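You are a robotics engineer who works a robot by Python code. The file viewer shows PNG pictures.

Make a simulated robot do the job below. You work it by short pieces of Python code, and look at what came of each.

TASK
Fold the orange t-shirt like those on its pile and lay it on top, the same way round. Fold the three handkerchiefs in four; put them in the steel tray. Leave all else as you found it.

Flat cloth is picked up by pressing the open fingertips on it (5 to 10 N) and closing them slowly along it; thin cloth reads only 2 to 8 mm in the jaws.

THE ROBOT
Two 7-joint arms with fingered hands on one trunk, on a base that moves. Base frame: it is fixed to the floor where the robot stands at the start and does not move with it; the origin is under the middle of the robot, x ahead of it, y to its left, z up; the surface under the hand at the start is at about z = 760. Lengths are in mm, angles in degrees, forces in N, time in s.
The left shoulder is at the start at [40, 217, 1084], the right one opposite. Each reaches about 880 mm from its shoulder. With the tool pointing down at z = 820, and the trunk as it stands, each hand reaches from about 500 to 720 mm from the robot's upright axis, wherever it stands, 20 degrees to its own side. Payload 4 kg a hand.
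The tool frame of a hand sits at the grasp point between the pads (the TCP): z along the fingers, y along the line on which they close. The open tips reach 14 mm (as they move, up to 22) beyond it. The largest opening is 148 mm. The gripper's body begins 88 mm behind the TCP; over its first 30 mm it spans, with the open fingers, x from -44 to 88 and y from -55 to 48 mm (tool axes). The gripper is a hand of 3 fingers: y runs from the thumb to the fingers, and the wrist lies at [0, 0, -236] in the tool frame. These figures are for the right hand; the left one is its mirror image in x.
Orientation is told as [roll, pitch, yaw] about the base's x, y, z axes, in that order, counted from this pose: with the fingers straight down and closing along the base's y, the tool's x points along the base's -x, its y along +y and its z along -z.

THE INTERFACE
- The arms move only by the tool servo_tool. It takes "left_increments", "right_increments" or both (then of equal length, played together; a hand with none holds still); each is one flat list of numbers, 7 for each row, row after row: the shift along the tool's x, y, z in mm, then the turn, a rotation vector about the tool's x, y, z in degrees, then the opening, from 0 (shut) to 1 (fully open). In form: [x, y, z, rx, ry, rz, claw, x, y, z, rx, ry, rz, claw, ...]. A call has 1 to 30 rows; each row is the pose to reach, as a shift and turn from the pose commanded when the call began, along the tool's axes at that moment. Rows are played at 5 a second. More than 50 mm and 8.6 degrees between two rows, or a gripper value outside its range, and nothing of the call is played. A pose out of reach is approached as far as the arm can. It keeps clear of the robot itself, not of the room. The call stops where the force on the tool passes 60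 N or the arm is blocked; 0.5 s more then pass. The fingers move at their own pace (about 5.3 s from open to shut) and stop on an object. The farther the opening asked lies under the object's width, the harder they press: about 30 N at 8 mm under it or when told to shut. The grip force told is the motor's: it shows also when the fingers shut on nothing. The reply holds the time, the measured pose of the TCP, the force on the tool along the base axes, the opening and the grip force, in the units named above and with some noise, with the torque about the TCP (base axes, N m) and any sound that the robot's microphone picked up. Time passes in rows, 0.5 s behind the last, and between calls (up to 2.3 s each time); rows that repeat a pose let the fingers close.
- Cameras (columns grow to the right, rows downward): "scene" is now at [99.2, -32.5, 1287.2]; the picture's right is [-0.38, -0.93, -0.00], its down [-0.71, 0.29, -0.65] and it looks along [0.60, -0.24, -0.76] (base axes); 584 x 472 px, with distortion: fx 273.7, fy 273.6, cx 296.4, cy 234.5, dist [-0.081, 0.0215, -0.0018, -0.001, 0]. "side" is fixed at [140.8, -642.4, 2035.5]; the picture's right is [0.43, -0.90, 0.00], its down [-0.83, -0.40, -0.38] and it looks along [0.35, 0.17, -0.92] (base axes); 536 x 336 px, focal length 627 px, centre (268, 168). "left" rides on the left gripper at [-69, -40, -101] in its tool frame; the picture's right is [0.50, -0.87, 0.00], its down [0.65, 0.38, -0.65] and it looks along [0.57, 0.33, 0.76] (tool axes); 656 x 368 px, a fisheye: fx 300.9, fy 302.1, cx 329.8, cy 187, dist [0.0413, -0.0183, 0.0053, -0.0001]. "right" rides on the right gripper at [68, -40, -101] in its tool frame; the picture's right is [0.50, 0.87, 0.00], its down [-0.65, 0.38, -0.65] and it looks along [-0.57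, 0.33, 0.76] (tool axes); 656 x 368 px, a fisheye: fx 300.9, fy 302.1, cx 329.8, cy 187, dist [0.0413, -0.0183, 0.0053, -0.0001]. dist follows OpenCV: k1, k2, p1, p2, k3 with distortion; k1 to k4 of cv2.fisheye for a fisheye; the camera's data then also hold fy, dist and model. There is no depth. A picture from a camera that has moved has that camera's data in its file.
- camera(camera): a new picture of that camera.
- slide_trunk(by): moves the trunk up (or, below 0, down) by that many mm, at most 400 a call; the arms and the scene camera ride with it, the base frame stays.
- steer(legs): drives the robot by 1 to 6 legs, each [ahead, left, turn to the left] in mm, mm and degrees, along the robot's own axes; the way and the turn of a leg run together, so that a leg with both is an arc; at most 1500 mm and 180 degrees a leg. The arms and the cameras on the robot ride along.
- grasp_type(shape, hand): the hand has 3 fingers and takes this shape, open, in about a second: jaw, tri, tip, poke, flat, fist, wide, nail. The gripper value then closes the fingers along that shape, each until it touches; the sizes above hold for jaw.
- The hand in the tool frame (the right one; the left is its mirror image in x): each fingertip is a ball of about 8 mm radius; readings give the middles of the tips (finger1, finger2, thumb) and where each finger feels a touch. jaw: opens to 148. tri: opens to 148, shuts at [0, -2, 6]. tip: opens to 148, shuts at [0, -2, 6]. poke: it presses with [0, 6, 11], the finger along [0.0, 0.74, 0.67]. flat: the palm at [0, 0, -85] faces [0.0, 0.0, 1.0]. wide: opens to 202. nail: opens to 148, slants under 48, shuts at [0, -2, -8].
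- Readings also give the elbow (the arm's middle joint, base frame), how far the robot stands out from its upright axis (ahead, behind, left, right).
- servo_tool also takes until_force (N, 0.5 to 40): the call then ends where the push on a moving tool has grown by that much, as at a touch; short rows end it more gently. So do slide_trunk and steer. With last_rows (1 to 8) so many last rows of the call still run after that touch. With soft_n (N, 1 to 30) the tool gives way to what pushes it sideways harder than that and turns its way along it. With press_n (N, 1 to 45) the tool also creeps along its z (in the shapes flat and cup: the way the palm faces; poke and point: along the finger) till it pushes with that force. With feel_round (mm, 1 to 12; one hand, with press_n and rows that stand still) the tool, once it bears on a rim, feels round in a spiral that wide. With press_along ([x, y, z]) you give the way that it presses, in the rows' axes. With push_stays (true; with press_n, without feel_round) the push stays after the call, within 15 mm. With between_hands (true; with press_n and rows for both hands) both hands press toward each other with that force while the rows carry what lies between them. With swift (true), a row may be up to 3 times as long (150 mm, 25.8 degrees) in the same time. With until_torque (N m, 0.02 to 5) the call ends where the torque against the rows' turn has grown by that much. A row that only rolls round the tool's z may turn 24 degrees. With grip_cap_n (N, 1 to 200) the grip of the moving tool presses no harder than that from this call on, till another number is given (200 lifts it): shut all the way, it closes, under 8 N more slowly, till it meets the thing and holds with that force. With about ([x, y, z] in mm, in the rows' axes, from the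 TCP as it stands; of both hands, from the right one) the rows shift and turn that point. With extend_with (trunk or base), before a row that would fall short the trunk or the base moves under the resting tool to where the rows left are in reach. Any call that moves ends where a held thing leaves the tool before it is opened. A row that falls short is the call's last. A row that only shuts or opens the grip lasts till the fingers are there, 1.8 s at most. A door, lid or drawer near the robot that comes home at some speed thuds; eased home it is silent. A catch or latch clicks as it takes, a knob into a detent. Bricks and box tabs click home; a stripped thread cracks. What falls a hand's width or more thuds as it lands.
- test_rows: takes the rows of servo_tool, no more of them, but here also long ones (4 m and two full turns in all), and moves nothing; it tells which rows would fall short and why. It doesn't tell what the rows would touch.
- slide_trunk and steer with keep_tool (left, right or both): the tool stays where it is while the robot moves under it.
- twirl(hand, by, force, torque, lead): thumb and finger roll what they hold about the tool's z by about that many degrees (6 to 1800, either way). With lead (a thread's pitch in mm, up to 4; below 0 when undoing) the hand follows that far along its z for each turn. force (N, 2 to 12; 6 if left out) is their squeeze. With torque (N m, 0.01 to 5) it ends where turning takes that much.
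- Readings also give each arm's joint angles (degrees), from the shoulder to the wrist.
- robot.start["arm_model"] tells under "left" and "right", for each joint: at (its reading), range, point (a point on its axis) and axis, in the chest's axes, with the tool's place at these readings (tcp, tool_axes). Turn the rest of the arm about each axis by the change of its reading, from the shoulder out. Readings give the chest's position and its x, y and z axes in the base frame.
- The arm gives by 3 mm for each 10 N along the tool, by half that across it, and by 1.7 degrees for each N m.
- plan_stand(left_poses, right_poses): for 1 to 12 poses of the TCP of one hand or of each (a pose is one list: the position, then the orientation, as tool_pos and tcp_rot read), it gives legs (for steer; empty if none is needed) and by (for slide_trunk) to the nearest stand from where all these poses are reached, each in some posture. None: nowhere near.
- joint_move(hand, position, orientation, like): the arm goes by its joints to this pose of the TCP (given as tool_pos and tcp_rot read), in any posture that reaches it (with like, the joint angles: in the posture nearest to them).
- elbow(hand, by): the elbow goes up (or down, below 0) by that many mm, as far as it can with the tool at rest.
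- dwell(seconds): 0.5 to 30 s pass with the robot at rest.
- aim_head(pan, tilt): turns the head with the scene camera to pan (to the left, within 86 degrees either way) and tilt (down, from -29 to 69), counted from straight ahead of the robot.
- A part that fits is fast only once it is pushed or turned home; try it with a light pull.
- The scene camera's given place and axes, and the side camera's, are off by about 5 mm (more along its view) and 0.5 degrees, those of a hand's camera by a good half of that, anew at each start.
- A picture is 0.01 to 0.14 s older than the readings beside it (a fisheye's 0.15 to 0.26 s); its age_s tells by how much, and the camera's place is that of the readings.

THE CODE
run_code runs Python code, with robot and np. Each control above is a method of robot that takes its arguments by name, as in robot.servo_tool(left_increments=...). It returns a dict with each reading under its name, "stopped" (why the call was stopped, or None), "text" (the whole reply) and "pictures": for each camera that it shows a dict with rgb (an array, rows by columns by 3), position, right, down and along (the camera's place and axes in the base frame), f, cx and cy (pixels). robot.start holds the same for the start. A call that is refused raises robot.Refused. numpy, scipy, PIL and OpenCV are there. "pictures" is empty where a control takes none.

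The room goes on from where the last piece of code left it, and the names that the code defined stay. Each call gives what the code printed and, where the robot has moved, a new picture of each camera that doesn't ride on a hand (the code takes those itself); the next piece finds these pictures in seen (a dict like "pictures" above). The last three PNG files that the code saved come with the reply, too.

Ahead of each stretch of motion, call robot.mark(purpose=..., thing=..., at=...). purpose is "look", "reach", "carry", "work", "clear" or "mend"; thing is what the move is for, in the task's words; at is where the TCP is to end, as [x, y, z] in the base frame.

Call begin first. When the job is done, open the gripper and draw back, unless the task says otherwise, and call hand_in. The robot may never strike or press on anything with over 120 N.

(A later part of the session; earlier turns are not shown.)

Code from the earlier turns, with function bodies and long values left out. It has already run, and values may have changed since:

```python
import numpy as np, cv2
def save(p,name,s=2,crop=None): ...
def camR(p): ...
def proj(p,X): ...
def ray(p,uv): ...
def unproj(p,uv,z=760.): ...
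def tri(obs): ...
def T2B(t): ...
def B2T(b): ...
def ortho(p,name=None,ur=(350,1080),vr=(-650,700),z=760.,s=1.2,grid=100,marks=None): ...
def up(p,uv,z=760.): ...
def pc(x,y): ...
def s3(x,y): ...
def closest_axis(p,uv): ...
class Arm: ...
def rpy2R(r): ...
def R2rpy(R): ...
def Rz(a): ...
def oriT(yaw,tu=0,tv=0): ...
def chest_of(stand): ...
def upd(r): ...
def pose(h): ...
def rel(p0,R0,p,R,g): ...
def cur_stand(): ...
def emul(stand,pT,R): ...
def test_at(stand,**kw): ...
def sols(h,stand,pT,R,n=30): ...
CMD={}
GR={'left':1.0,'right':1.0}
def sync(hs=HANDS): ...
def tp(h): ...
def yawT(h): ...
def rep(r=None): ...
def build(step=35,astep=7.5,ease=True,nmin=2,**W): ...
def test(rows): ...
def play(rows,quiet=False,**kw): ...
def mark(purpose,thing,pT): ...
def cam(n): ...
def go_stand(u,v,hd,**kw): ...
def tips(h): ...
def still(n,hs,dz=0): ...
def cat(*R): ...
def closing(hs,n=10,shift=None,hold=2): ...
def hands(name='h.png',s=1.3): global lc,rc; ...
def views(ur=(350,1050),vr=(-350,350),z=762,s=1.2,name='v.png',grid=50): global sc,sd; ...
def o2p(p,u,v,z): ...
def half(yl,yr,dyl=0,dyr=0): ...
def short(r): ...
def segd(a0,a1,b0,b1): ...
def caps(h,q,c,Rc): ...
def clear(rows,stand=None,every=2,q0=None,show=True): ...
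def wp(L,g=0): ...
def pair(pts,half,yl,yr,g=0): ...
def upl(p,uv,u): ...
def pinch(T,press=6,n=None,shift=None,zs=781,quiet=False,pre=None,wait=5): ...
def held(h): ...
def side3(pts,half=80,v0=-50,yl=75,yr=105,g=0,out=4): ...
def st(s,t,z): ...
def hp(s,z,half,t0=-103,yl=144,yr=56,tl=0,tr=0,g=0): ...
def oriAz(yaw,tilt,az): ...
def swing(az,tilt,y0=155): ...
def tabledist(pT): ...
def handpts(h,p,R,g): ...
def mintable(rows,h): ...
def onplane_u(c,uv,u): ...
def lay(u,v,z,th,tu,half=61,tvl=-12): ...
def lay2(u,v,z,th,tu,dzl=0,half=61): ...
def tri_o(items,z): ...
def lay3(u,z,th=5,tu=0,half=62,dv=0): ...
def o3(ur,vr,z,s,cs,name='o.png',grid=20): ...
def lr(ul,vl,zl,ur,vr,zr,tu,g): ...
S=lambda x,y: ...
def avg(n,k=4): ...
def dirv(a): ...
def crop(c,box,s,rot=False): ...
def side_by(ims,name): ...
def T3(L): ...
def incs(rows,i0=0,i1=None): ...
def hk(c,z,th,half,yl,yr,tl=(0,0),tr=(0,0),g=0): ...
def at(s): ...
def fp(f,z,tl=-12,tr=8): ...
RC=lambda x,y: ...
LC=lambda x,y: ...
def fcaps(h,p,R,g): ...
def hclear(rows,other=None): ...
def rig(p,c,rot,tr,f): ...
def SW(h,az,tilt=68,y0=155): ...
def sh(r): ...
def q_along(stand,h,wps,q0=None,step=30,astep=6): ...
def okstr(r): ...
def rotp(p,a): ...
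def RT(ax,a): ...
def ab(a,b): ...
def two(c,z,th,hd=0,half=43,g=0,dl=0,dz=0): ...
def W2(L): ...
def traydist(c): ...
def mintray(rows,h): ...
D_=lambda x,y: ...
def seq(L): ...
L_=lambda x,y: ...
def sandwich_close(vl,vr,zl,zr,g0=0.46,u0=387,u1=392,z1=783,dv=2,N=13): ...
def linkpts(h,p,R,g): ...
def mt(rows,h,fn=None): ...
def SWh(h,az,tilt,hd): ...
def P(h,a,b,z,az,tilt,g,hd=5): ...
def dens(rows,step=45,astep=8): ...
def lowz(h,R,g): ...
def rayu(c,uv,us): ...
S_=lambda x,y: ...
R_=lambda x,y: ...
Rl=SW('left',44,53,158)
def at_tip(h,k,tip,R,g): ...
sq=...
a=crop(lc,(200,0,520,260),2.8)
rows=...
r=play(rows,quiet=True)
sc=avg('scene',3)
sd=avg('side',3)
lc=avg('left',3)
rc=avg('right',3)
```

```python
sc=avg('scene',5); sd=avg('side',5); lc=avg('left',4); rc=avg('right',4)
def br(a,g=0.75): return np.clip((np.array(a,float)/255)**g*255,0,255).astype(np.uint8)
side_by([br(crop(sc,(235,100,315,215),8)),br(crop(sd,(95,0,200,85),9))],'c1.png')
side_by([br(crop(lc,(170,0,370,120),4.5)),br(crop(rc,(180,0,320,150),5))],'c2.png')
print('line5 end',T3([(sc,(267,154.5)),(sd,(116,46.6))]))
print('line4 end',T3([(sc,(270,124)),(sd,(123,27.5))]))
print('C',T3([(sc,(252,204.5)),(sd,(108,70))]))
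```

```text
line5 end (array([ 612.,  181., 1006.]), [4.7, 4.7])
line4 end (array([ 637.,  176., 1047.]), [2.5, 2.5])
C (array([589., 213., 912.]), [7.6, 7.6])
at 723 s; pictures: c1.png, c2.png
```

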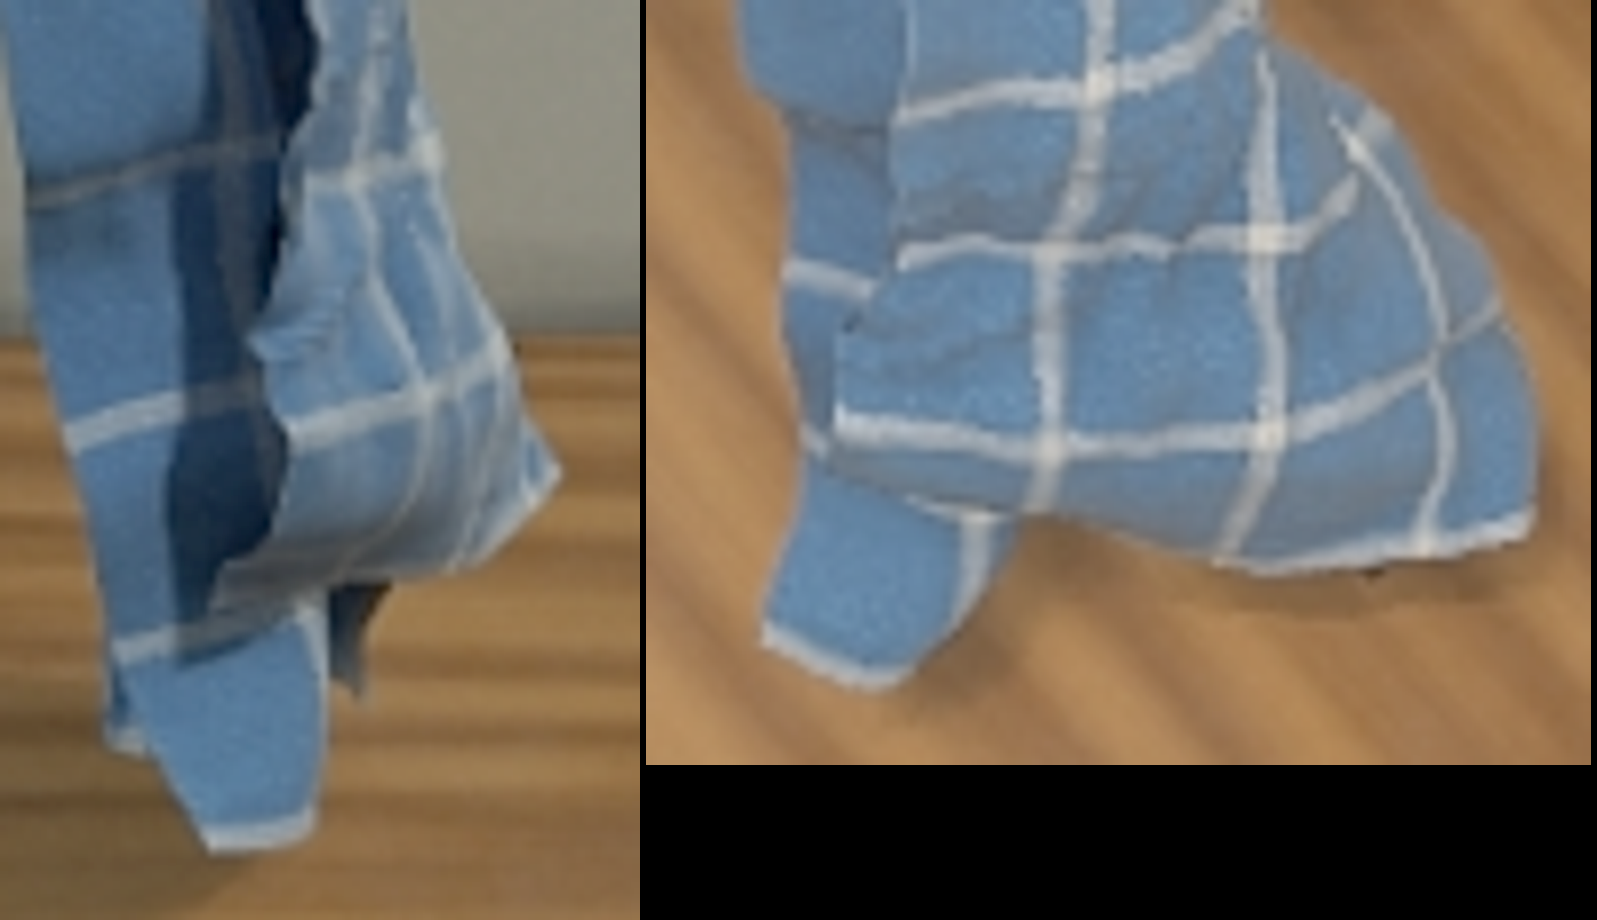

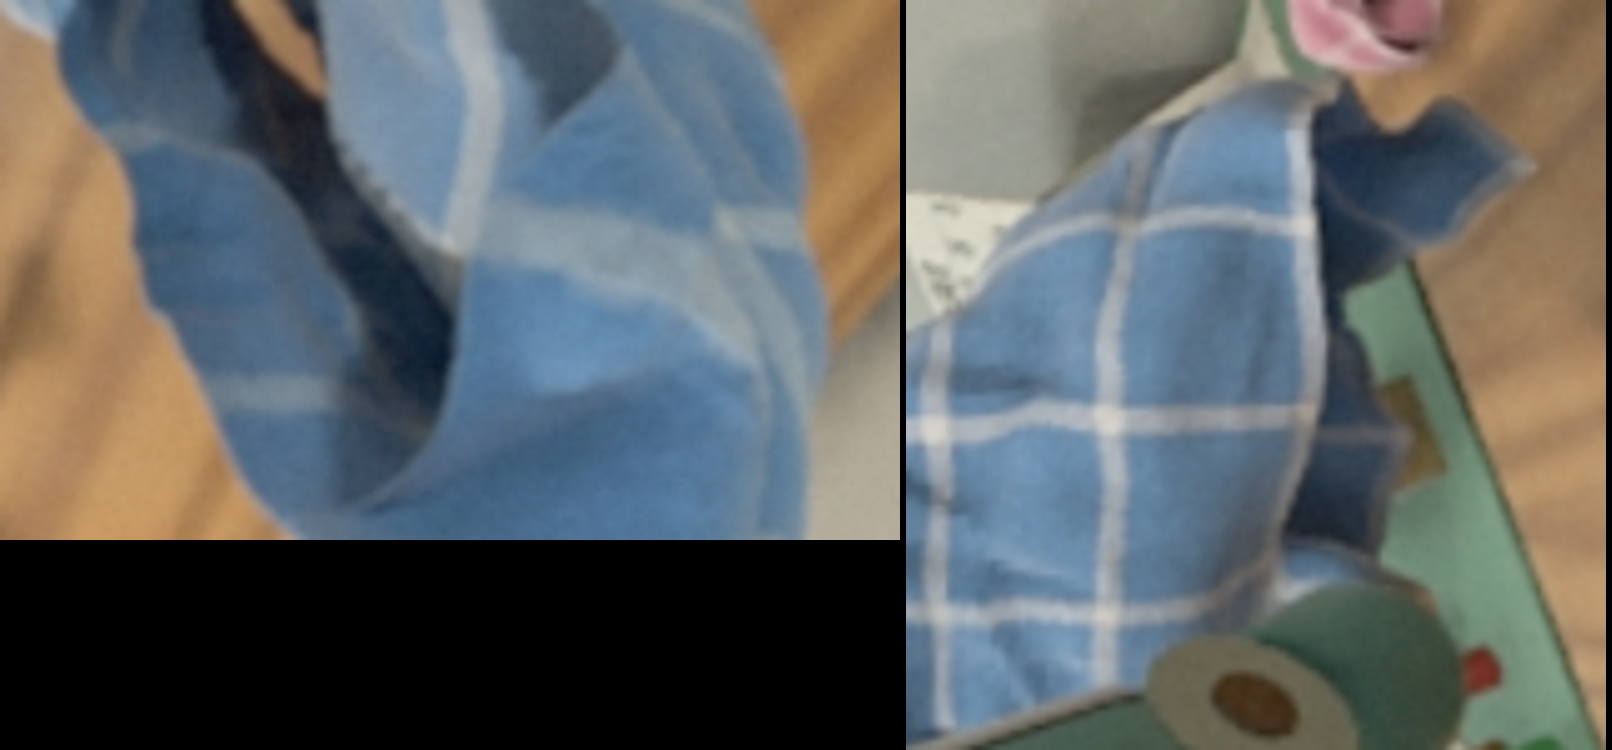

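```python
sync(['left']); GR['left']=0
Rl1=oriAz(219,24,15)
Rr=SW('right',38,70,120)
E=np.array([690,85,1003.]); dd=np.array([np.cos(np.radians(38)),np.sin(np.radians(38)),0]); nn=np.array([dd[1],-dd[0],0])
W=dict(left=[([698,165,1168],oriAz(188,25,0),0),([715,148,1170],Rl1,0)],right=[(list(E-105*dd+45*nn+[0,0,-5]),SW('right',48,66,125),0.28),(list(E-70*dd+18*nn+[0,0,5]),Rr,0.26)])
rows=build(astep=4.5,**W); test(rows); clear(rows)
W2_=dict(left=W['left']+[W['left'][-1]],right=W['right']+[(list(E+30*dd),Rr,0.26)])
r2=build(**W2_); test(r2); clear(r2)
```

```text
test 17 rows: every row is in reach
clearance (142, 16, 'palm', 'palm') ik err 0.5 {'left': [121, 3, -83, 61, -139, 134, 137], 'right': [70, 56, -62, 138, -156, 63, 65]}
test 14 rows: every row is in reach
clearance (96, 13, 'palm', 'palm') ik err 0.5 {'left': [121, 3, -83, 61, -139, 134, 137], 'right': [73, 40, -67, 124, -162, 66, 63]}
at 723 s; pictures: scene, side
```

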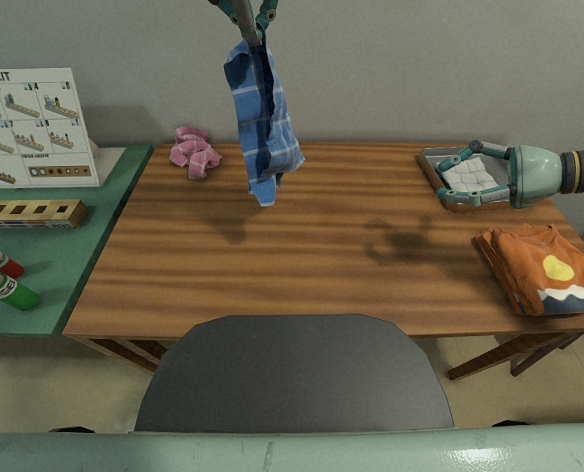

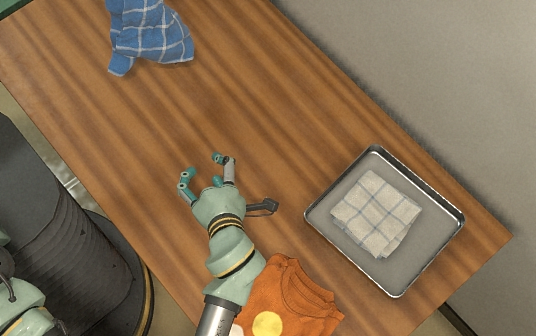

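```python
Rl1=oriAz(231,24,15)
Rr=SW('right',50,70,120)
E=np.array([703,82,1003.]); dd=np.array([np.cos(np.radians(50)),np.sin(np.radians(50)),0]); nn=np.array([dd[1],-dd[0],0])
W=dict(left=[([698,165,1168],oriAz(192,25,0),0),([715,148,1170],Rl1,0)],right=[(list(E-130*dd+45*nn+[0,0,-10]),SW('right',55,66,125),0.28),(list(E-85*dd+15*nn+[0,0,5]),Rr,0.26)])
rows=build(astep=4.5,**W); test(rows); clear(rows)
mark('reach','blue handkerchief',list(E))
r=play(rows,quiet=True); rep(r)
_=avg('scene',4)
sc=avg('scene',3); sd=avg('side',3); lc=avg('left',3); rc=avg('right',3)
side_by([br(crop(sc,(250,30,380,220),4.8)),br(crop(sd,(100,0,260,140),6.5))],'c1.png')
save(np.hstack([lc['rgb'],rc['rgb']]),'h.png',1.4)
```

```text
test 19 rows: every row is in reach
clearance (152, 18, 'palm', 'palm') ik err 0.5 {'left': [121, 2, -82, 61, -142, 135, 148], 'right': [70, 62, -62, 127, -121, 41, 39]}
  | left joints allow a turn about the tool's z of: [330.0, -30.0]
  | right joints allow a turn about the tool's z of: [190.0, -280.0]
L T [ 715.4  148.7 1170.2] yaw -131.7 zT [ 0.39  0.1  -0.91] F [-0.4 -0.2  1.9] w 16.8 gf 30.1 q [121, 3, -82, 62, -140, 135, 149]
R T [ 660.2    6.8 1008.6] yaw 80.9 zT [ 0.6   0.72 -0.34] F [-0.8 -4.7 -4.6] w 39.4 gf 0.0 q [70, 62, -61, 128, -122, 42, 40]
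t 727.2 stand [ 142.3  140.7   -0.3 1077.4]
at 728 s; pictures: scene, side, c1.png, h.png
```

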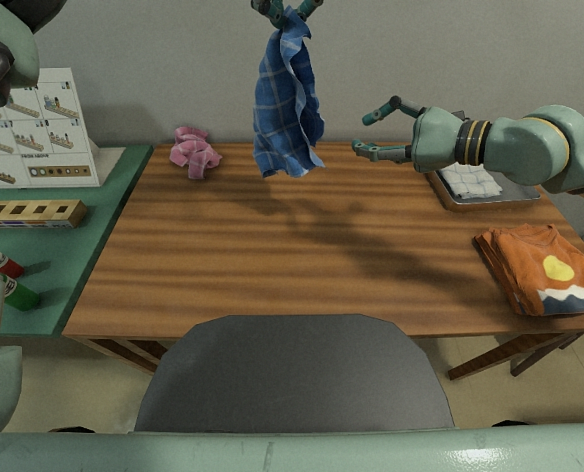

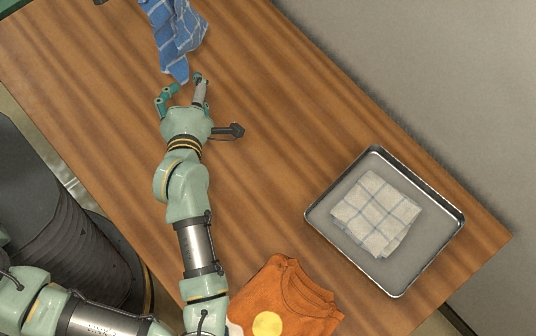

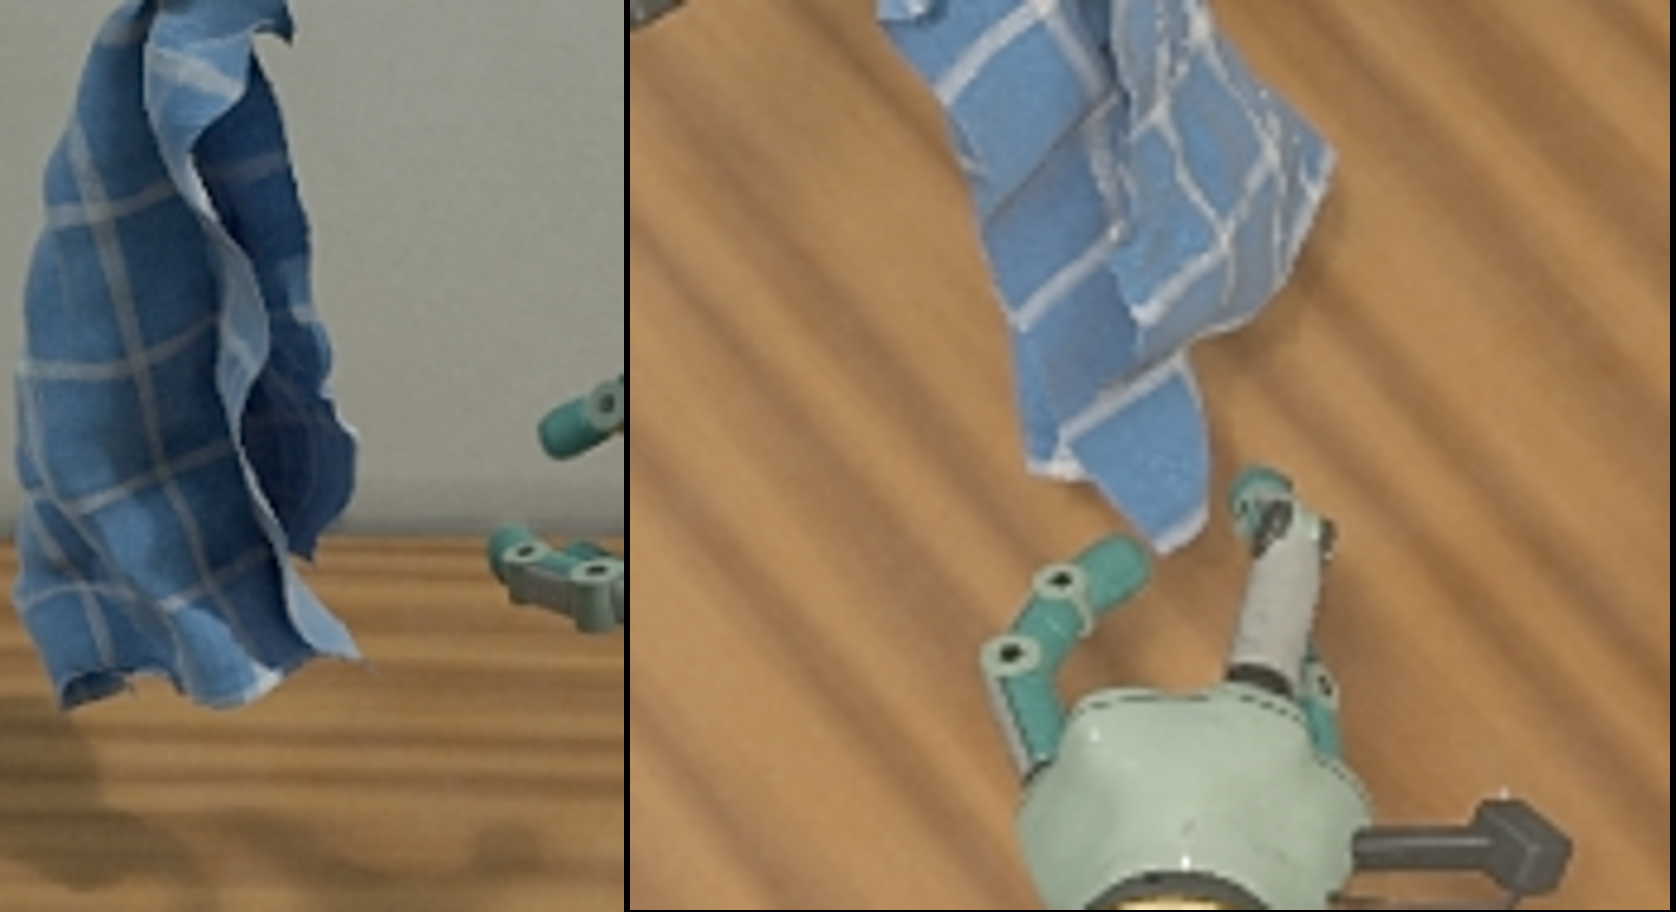

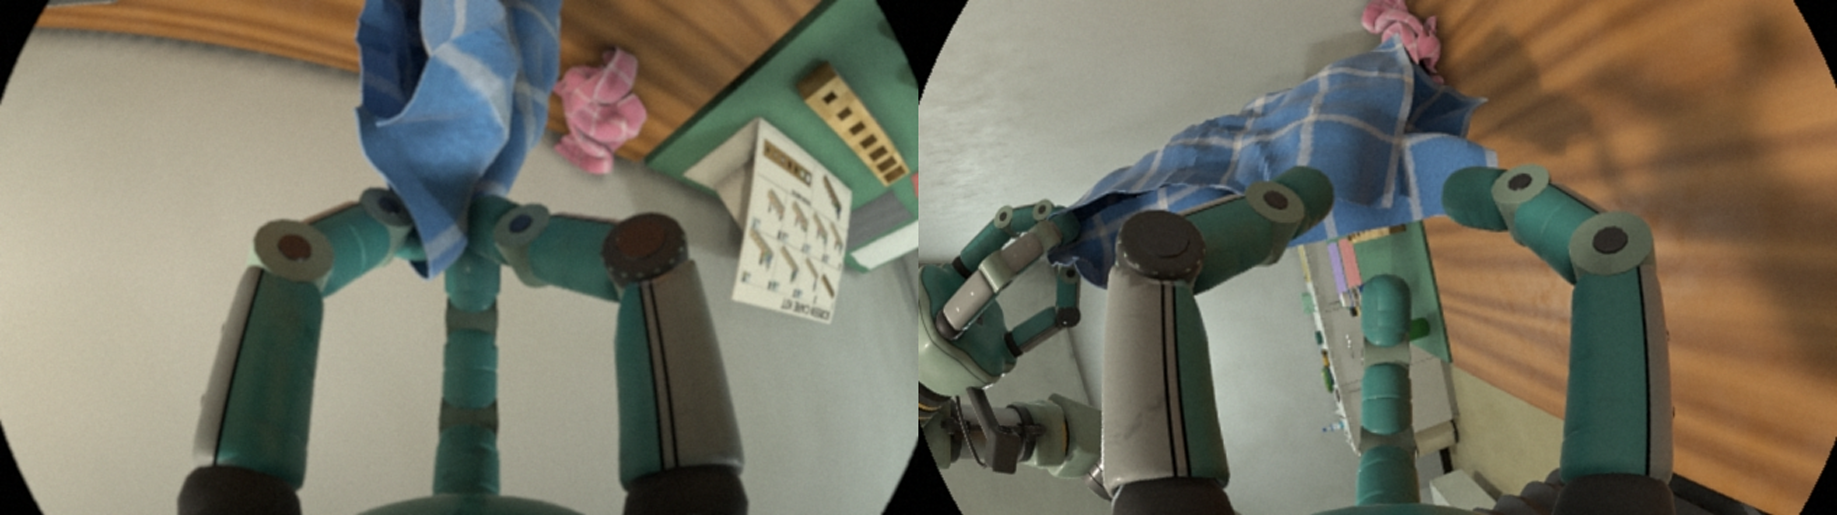

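```python
sc=avg('scene',4); sd=avg('side',4); rc=avg('right',4)
save(br(crop(rc,(200,20,440,200),7)),'c2.png',1)
side_by([br(crop(sc,(280,90,340,190),9)),br(crop(sd,(155,10,220,95),10.5))],'c1.png')
```

```text
at 728 s; pictures: c2.png, c1.png
```

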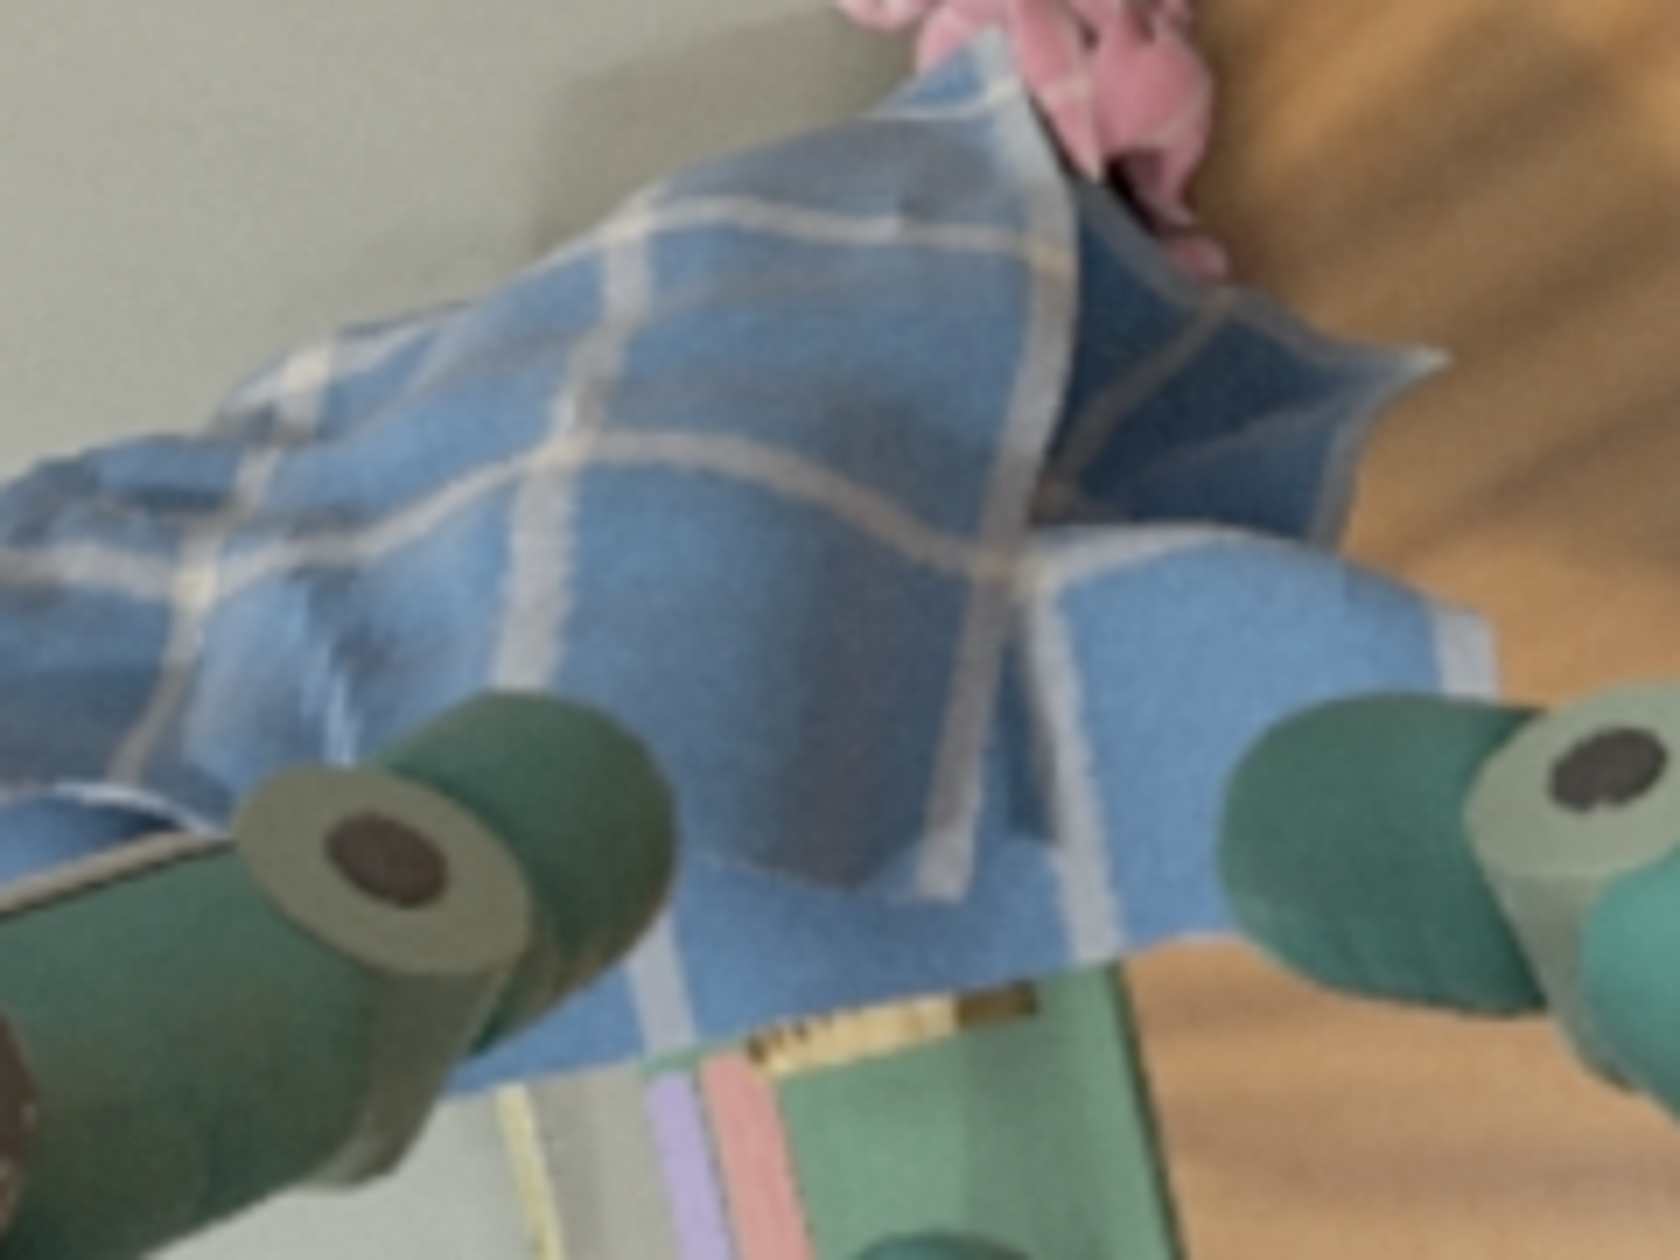

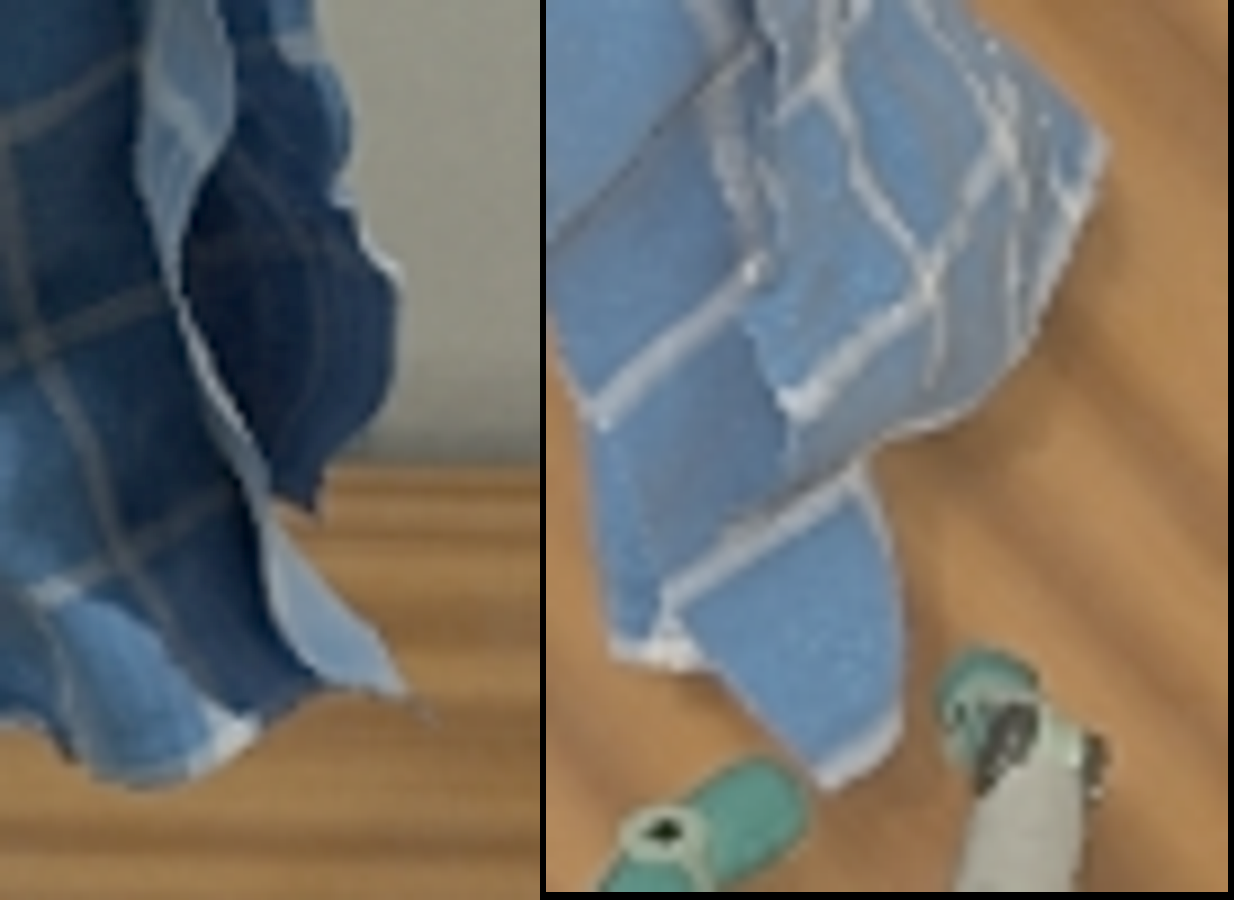

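```python
R_=lambda x,y:(rc,(200+x/7,20+y/7)); S_=lambda x,y:(sc,(280+x/9,90+y/9)); D_=lambda x,y:(sd,(155+(x-546)/10.5,10+y/10.5))
print('D corner',T3([R_(962,900),S_(317,512)]))
print('x line5/1',T3([R_(560,450),D_(930,285)]))
print('x line5/2',T3([R_(630,220),D_(1003,150)]))
print('x line4/1',T3([R_(197,585),D_(828,65)]))
print('line5 end',T3([S_(392,272),D_(788,408)]))
print('line4 end',T3([S_(283,42),D_(778,115)]),T3([R_(125,775),D_(778,115)]))
print('bottom/1',T3([R_(1005,572),D_(935,425)]))
print('C tip',T3([S_(435,722),D_(820,790)]))
print('left panel l5',T3([S_(255,480),D_(855,470)]),' l4',T3([S_(180,290),D_(760,265)]),T3([R_(675,1045),D_(595,420)]),T3([R_(1097,960),D_(665,600)]))
```

```text
D corner (array([679., 101., 975.]), [3.1, 3.1])
x line5/1 (array([ 734.,   98., 1005.]), [0.9, 0.9])
x line5/2 (array([770., 124., 986.]), [0.1, 0.1])
x line4/1 (array([ 734.,  122., 1046.]), [1.6, 1.6])
line5 end (array([ 695.,   86., 1021.]), [2.3, 2.3])
line4 end (array([ 718.,  110., 1058.]), [0.6, 0.6]) (array([ 714.,  112., 1058.]), [4.0, 4.0])
bottom/1 (array([721.,  99., 961.]), [9.2, 9.2])
C tip (array([675.,  71., 925.]), [1.9, 1.9])
left panel l5 (array([717., 109., 957.]), [4.9, 4.9])  l4 (array([ 716.,  127., 1004.]), [3.8, 3.8]) (array([ 670.,  115., 1004.]), [0.5, 0.5]) (array([668., 104., 957.]), [0.4, 0.4])
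at 728 s; pictures: none, as the robot has not moved
```

```python
Rr=SW('right',43,70,120); g=0.26
lp=linkpts('right',T2B(np.zeros(3)),Rr,g); print({k:np.round(c).tolist() for k,(c,_) in lp.items() if k[0] in 'tdk'})
kin=max(('t0','t1','t2'),key=lambda k:lp[k][0][1]); print(kin)
sync(['right'])
W=dict(right=[(list(at_tip('right',kin,p,Rr,g)),Rr,g) for p in ((648,72,1008),(668,93,1005),(690,103,1002),(706,107,997))])
rows=build(step=13,**W); test(rows); clear(rows)
r=play(rows,quiet=True); rep(r); print(np.round(tips('right')))
sc=avg('scene',2); sd=avg('side',2); rc=avg('right',2)
save(br(crop(rc,(180,0,480,240),4)),'c2.png',1)
side_by([br(crop(sc,(260,80,370,190),8)),br(crop(sd,(135,0,230,95),9.27))],'c1.png')
```

```text
{'t0': [19.0, -1.0, 20.0], 'd0': [12.0, -15.0, 37.0], 'k0': [-2.0, -38.0, 59.0], 't1': [8.0, -12.0, -24.0], 'd1': [-5.0, -31.0, -27.0], 'k1': [-25.0, -60.0, -28.0], 't2': [-14.0, 24.0, -2.0], 'd2': [-36.0, 20.0, 5.0], 'k2': [-68.0, 10.0, 16.0]}
t2
test 11 rows: every row is in reach
clearance (109, 8, 'palm', 'palm') ik err 0.3 {'left': [121, 3, -82, 62, -140, 135, 149], 'right': [71, 44, -64, 120, -149, 55, 55]}
  | right joints allow a turn about the tool's z of: [160.0, -270.0]
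L T [ 715.5  148.7 1170.4] yaw -131.6 zT [ 0.4   0.11 -0.91] F [-0.2 -0.2  2. ] w 16.8 gf 29.8 q [122, 3, -82, 62, -141, 135, 149]
R T [719.7  83.6 998.5] yaw 73.6 zT [ 0.69  0.64 -0.34] F [-0.6 -4.3 -4.5] w 39.4 gf 0.1 q [70, 44, -63, 121, -150, 56, 54]
t 730.6 stand [ 142.3  140.7   -0.3 1077.4]
[[ 727.   72.  973.]
 [ 705.  107.  996.]
 [ 739.   83. 1019.]]
at 731 s; pictures: scene, side, c2.png, c1.png
```

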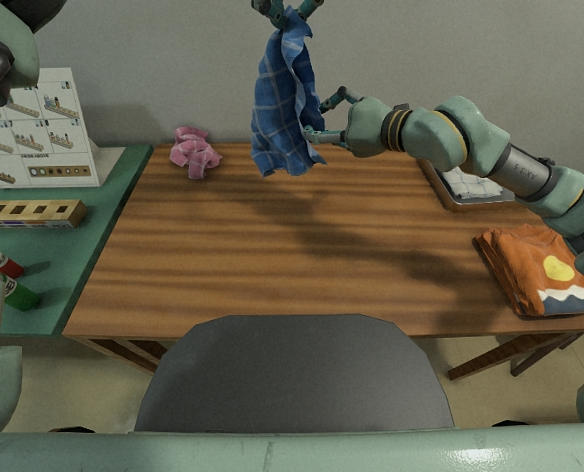

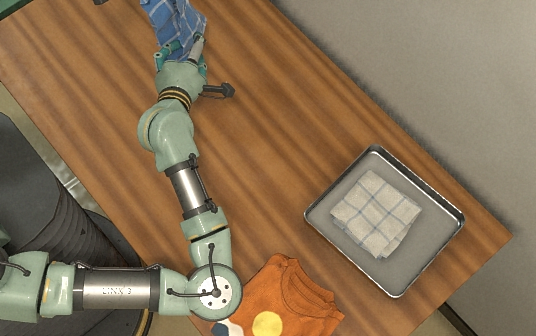

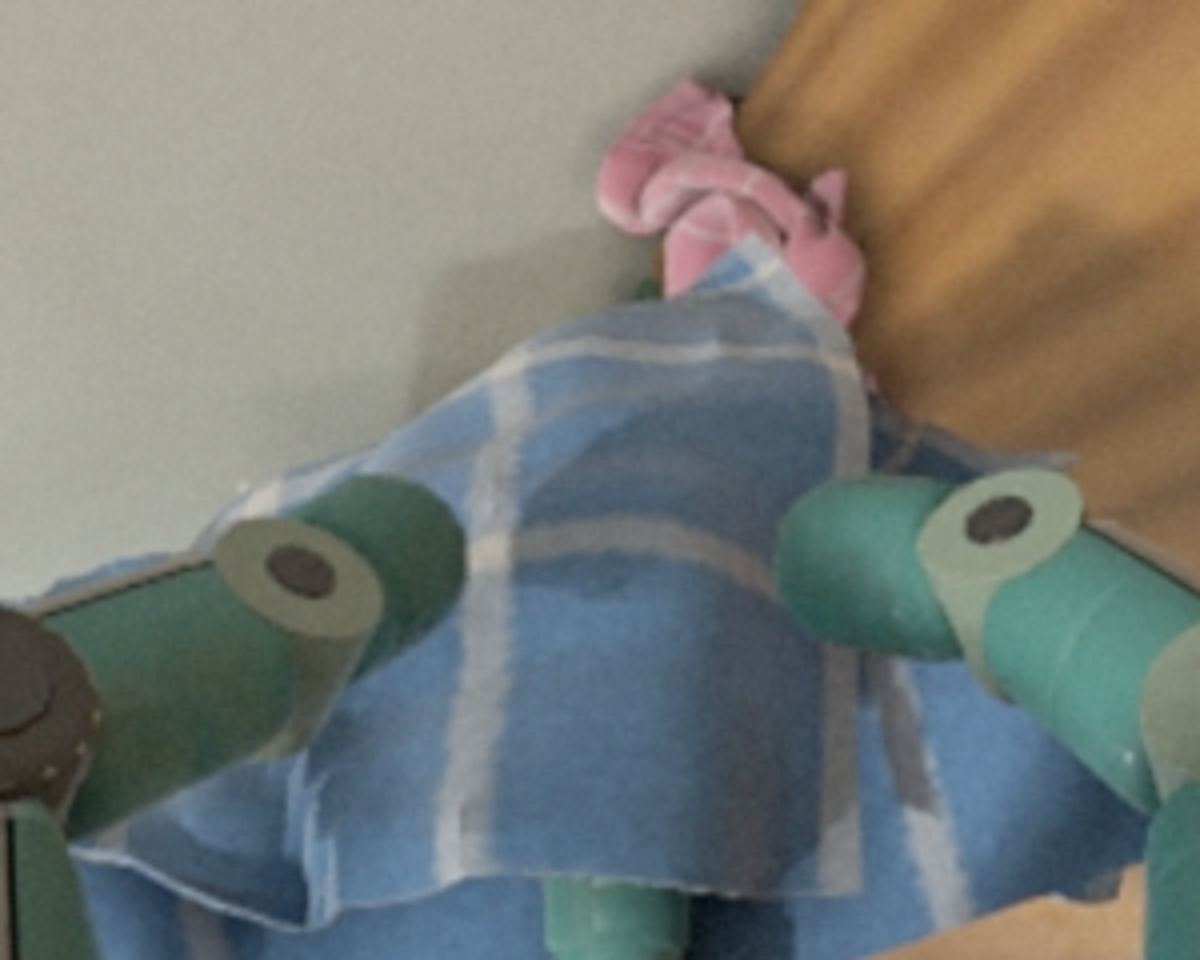

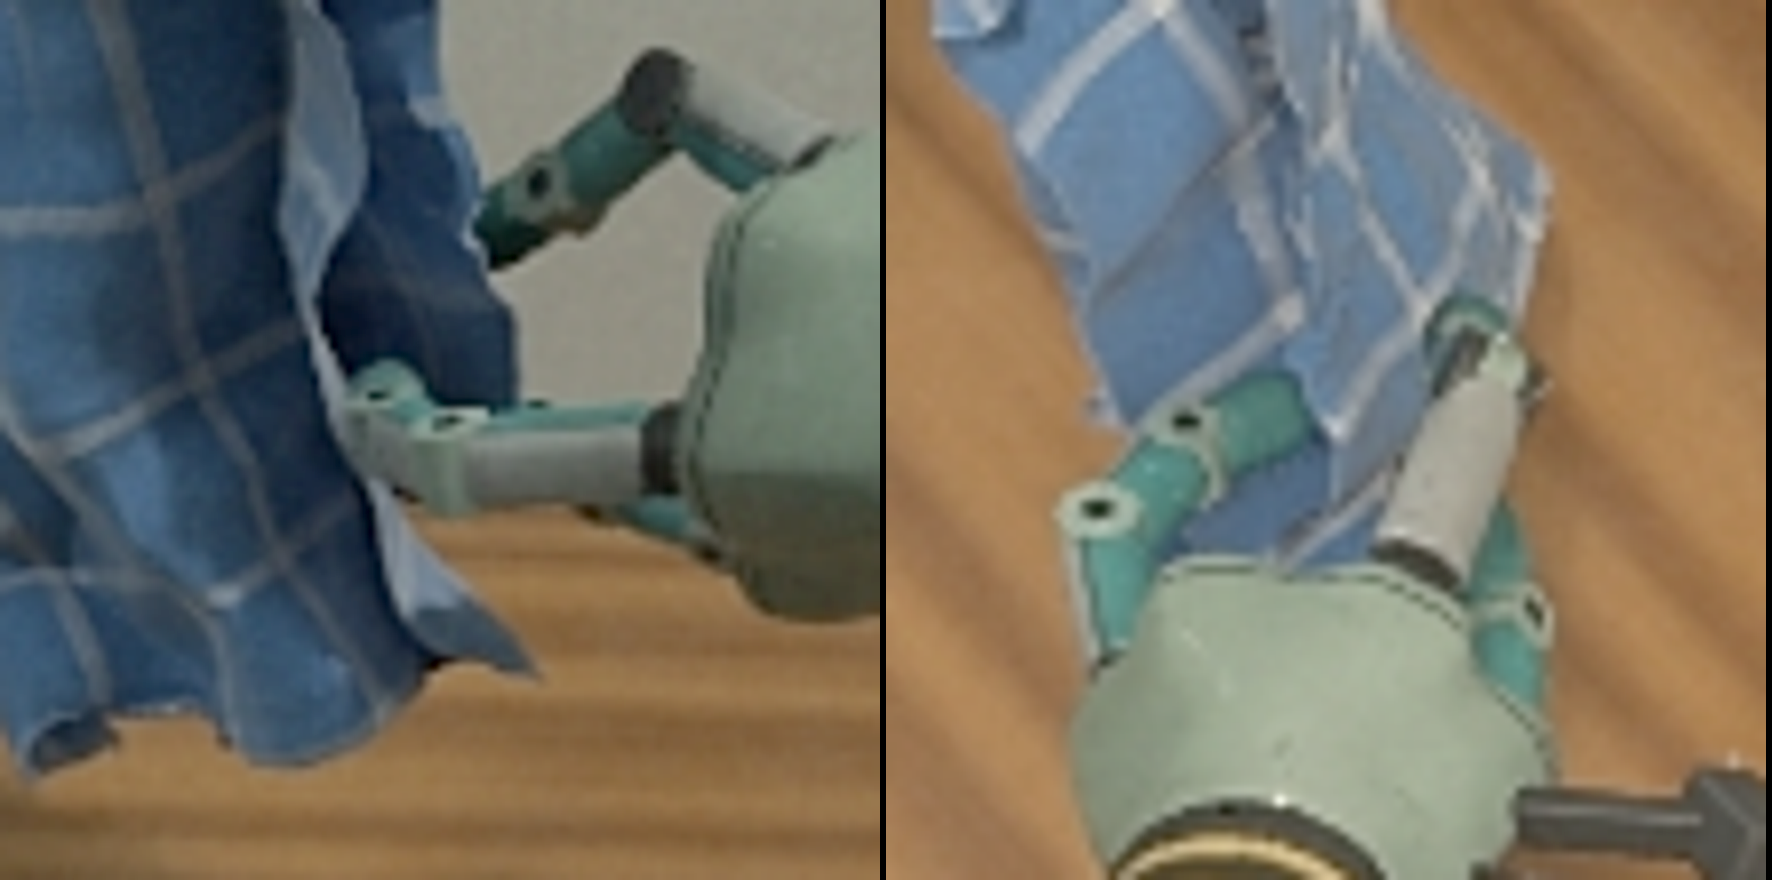

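```python
N=9
rows={'right':[(T2B(at_tip('right','t2',np.array([706,107,997])+np.array([5,-3,-2])*min(1,(i+1)/5),Rr,max(0.04,0.26*(1-(i+1)/N)))),Rr,max(0,0.26*(1-(i+1)/N))) for i in range(N+2)]}
r=play(rows,quiet=True); rep(r); print(np.round(tips('right')))
sc=avg('scene',2); sd=avg('side',2); rc=avg('right',2)
save(br(crop(rc,(180,20,480,260),4)),'c2.png',1)
side_by([br(crop(sc,(260,80,370,190),8)),br(crop(sd,(135,0,230,95),9.27))],'c1.png')
```

```text
| left_mean force: [-0.27, -0.17, 1.98]
  | right_mean force: [-2.4, -4.16, -4.62]
  | right joints allow a turn about the tool's z of: [160.0, -260.0]
L T [ 715.4  148.7 1170.4] yaw -131.6 zT [ 0.4   0.11 -0.91] F [-0.3 -0.3  2. ] w 16.8 gf 29.7 q [122, 3, -82, 62, -141, 135, 149]
R T [714.   92.4 996.8] yaw 73.6 zT [ 0.69  0.64 -0.34] F [-0.3 -4.7 -4.5] w 11.6 gf 29.5 q [70, 43, -63, 123, -152, 58, 56]
t 733.3 stand [ 142.3  140.7   -0.3 1077.4]
[[ 717.   88.  995.]
 [ 710.  100.  994.]
 [ 721.   93. 1003.]]
at 734 s; pictures: scene, side, c2.png, c1.png
```

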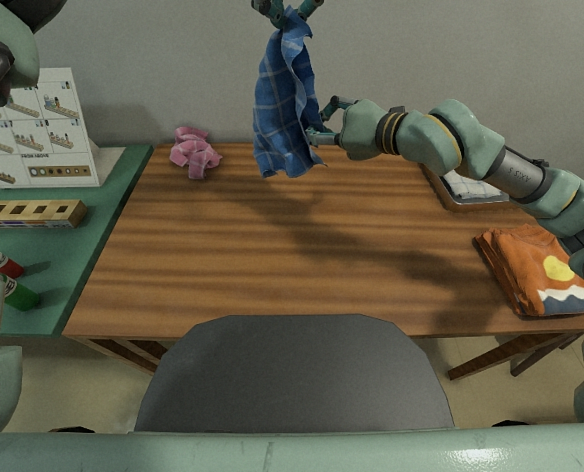

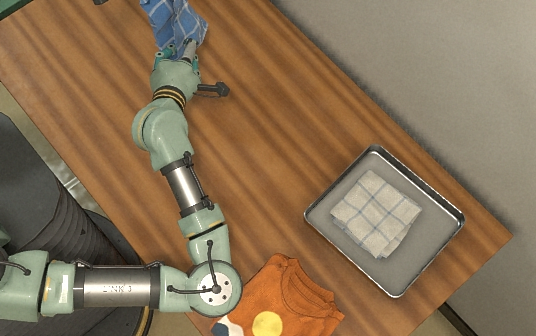

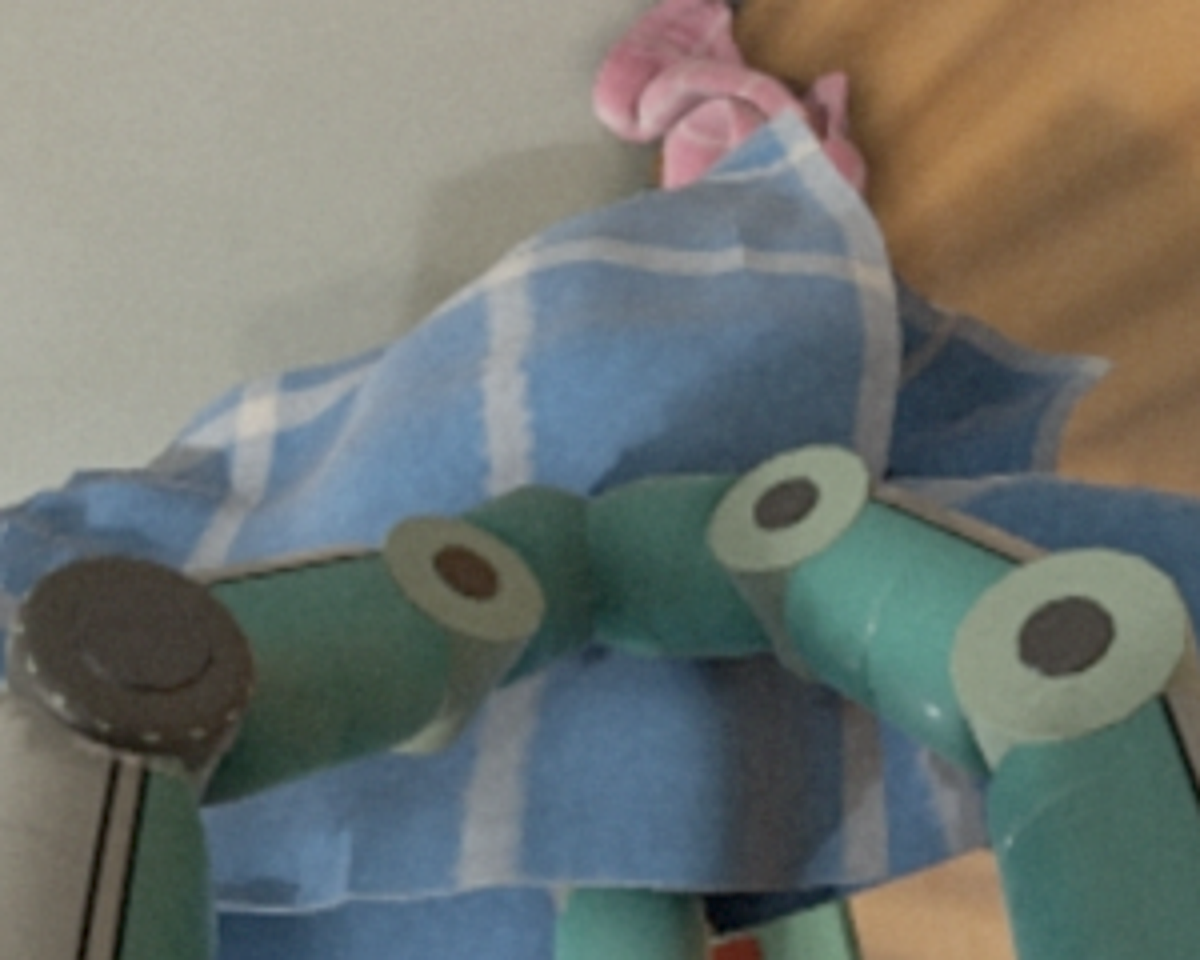

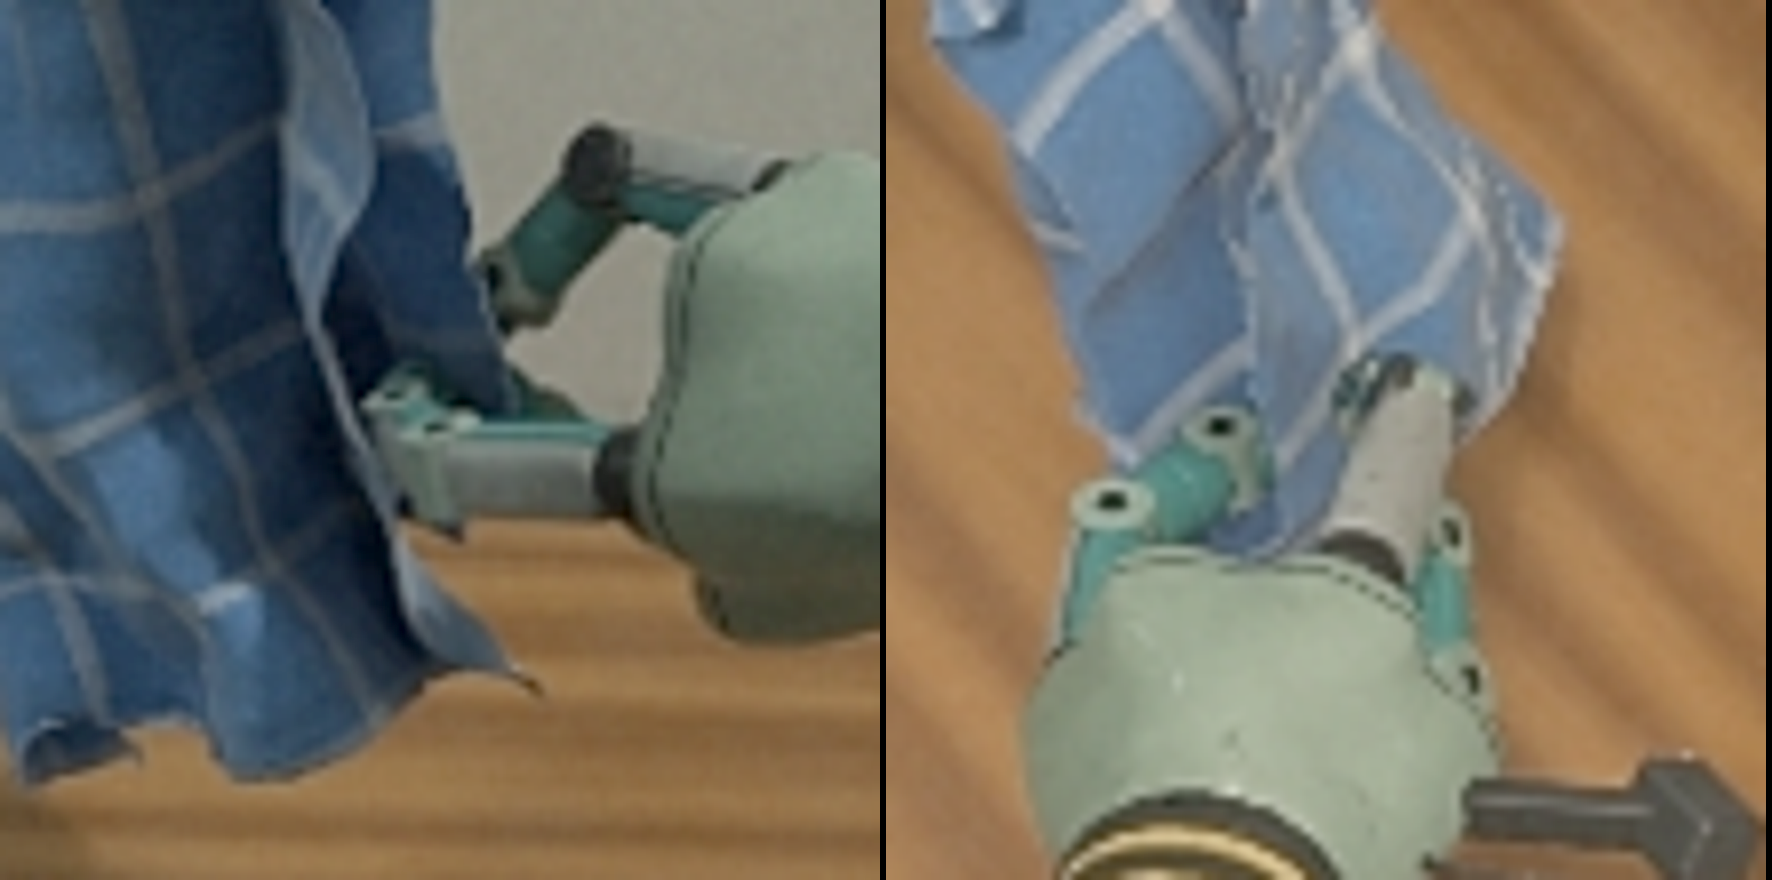

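```python
sync(); GR['left']=GR['right']=0
def pin(h): return tp(h)+6*B2T(CMD[h][1][:,2])
print(pin('left'),pin('right'))
BL=lambda th,hd=0: RT([0,0,1],hd)@RT([0,1,0],th)@SW('left',44,55,156)
BR=lambda th,hd=0: RT([0,0,1],hd)@RT([0,1,0],th)@SW('right',22,62,30)
W=dict(left=[([705,178,1160],oriAz(190,25,-5),0),([680,212,1135],oriAz(145,27,-35),0),([655,233,1110],BL(38),0)],
       right=[([700,66,1020],SW('right',42,58,92),0),([678,45,1065],SW('right',40,42,58),0),([655,41,1110],BR(42),0)])
rows=build(astep=6,**W); test(rows); clear(rows); hclear(rows)
print([round(np.linalg.norm(a[0]+6*a[1][:,2]-b[0]-6*b[1][:,2])) for a,b in zip(rows['left'],rows['right'])])
```

```text
[ 717.79510255  149.29174775 1164.92590684] [718.15660351  96.23699092 994.75559113]
test 21 rows: every row is in reach
clearance (102, 8, 'palm', 'palm') ik err 0.2 {'left': [101, 36, -63, 90, -103, 108, 63], 'right': [120, 36, -89, 97, -99, 96, -38]}
hand clearance (106, 15, 3, 1)
[178, 178, 178, 177, 177, 176, 176, 175, 175, 175, 175, 175, 175, 176, 177, 177, 178, 180, 183, 185, 187]
at 734 s; pictures: scene, side
```

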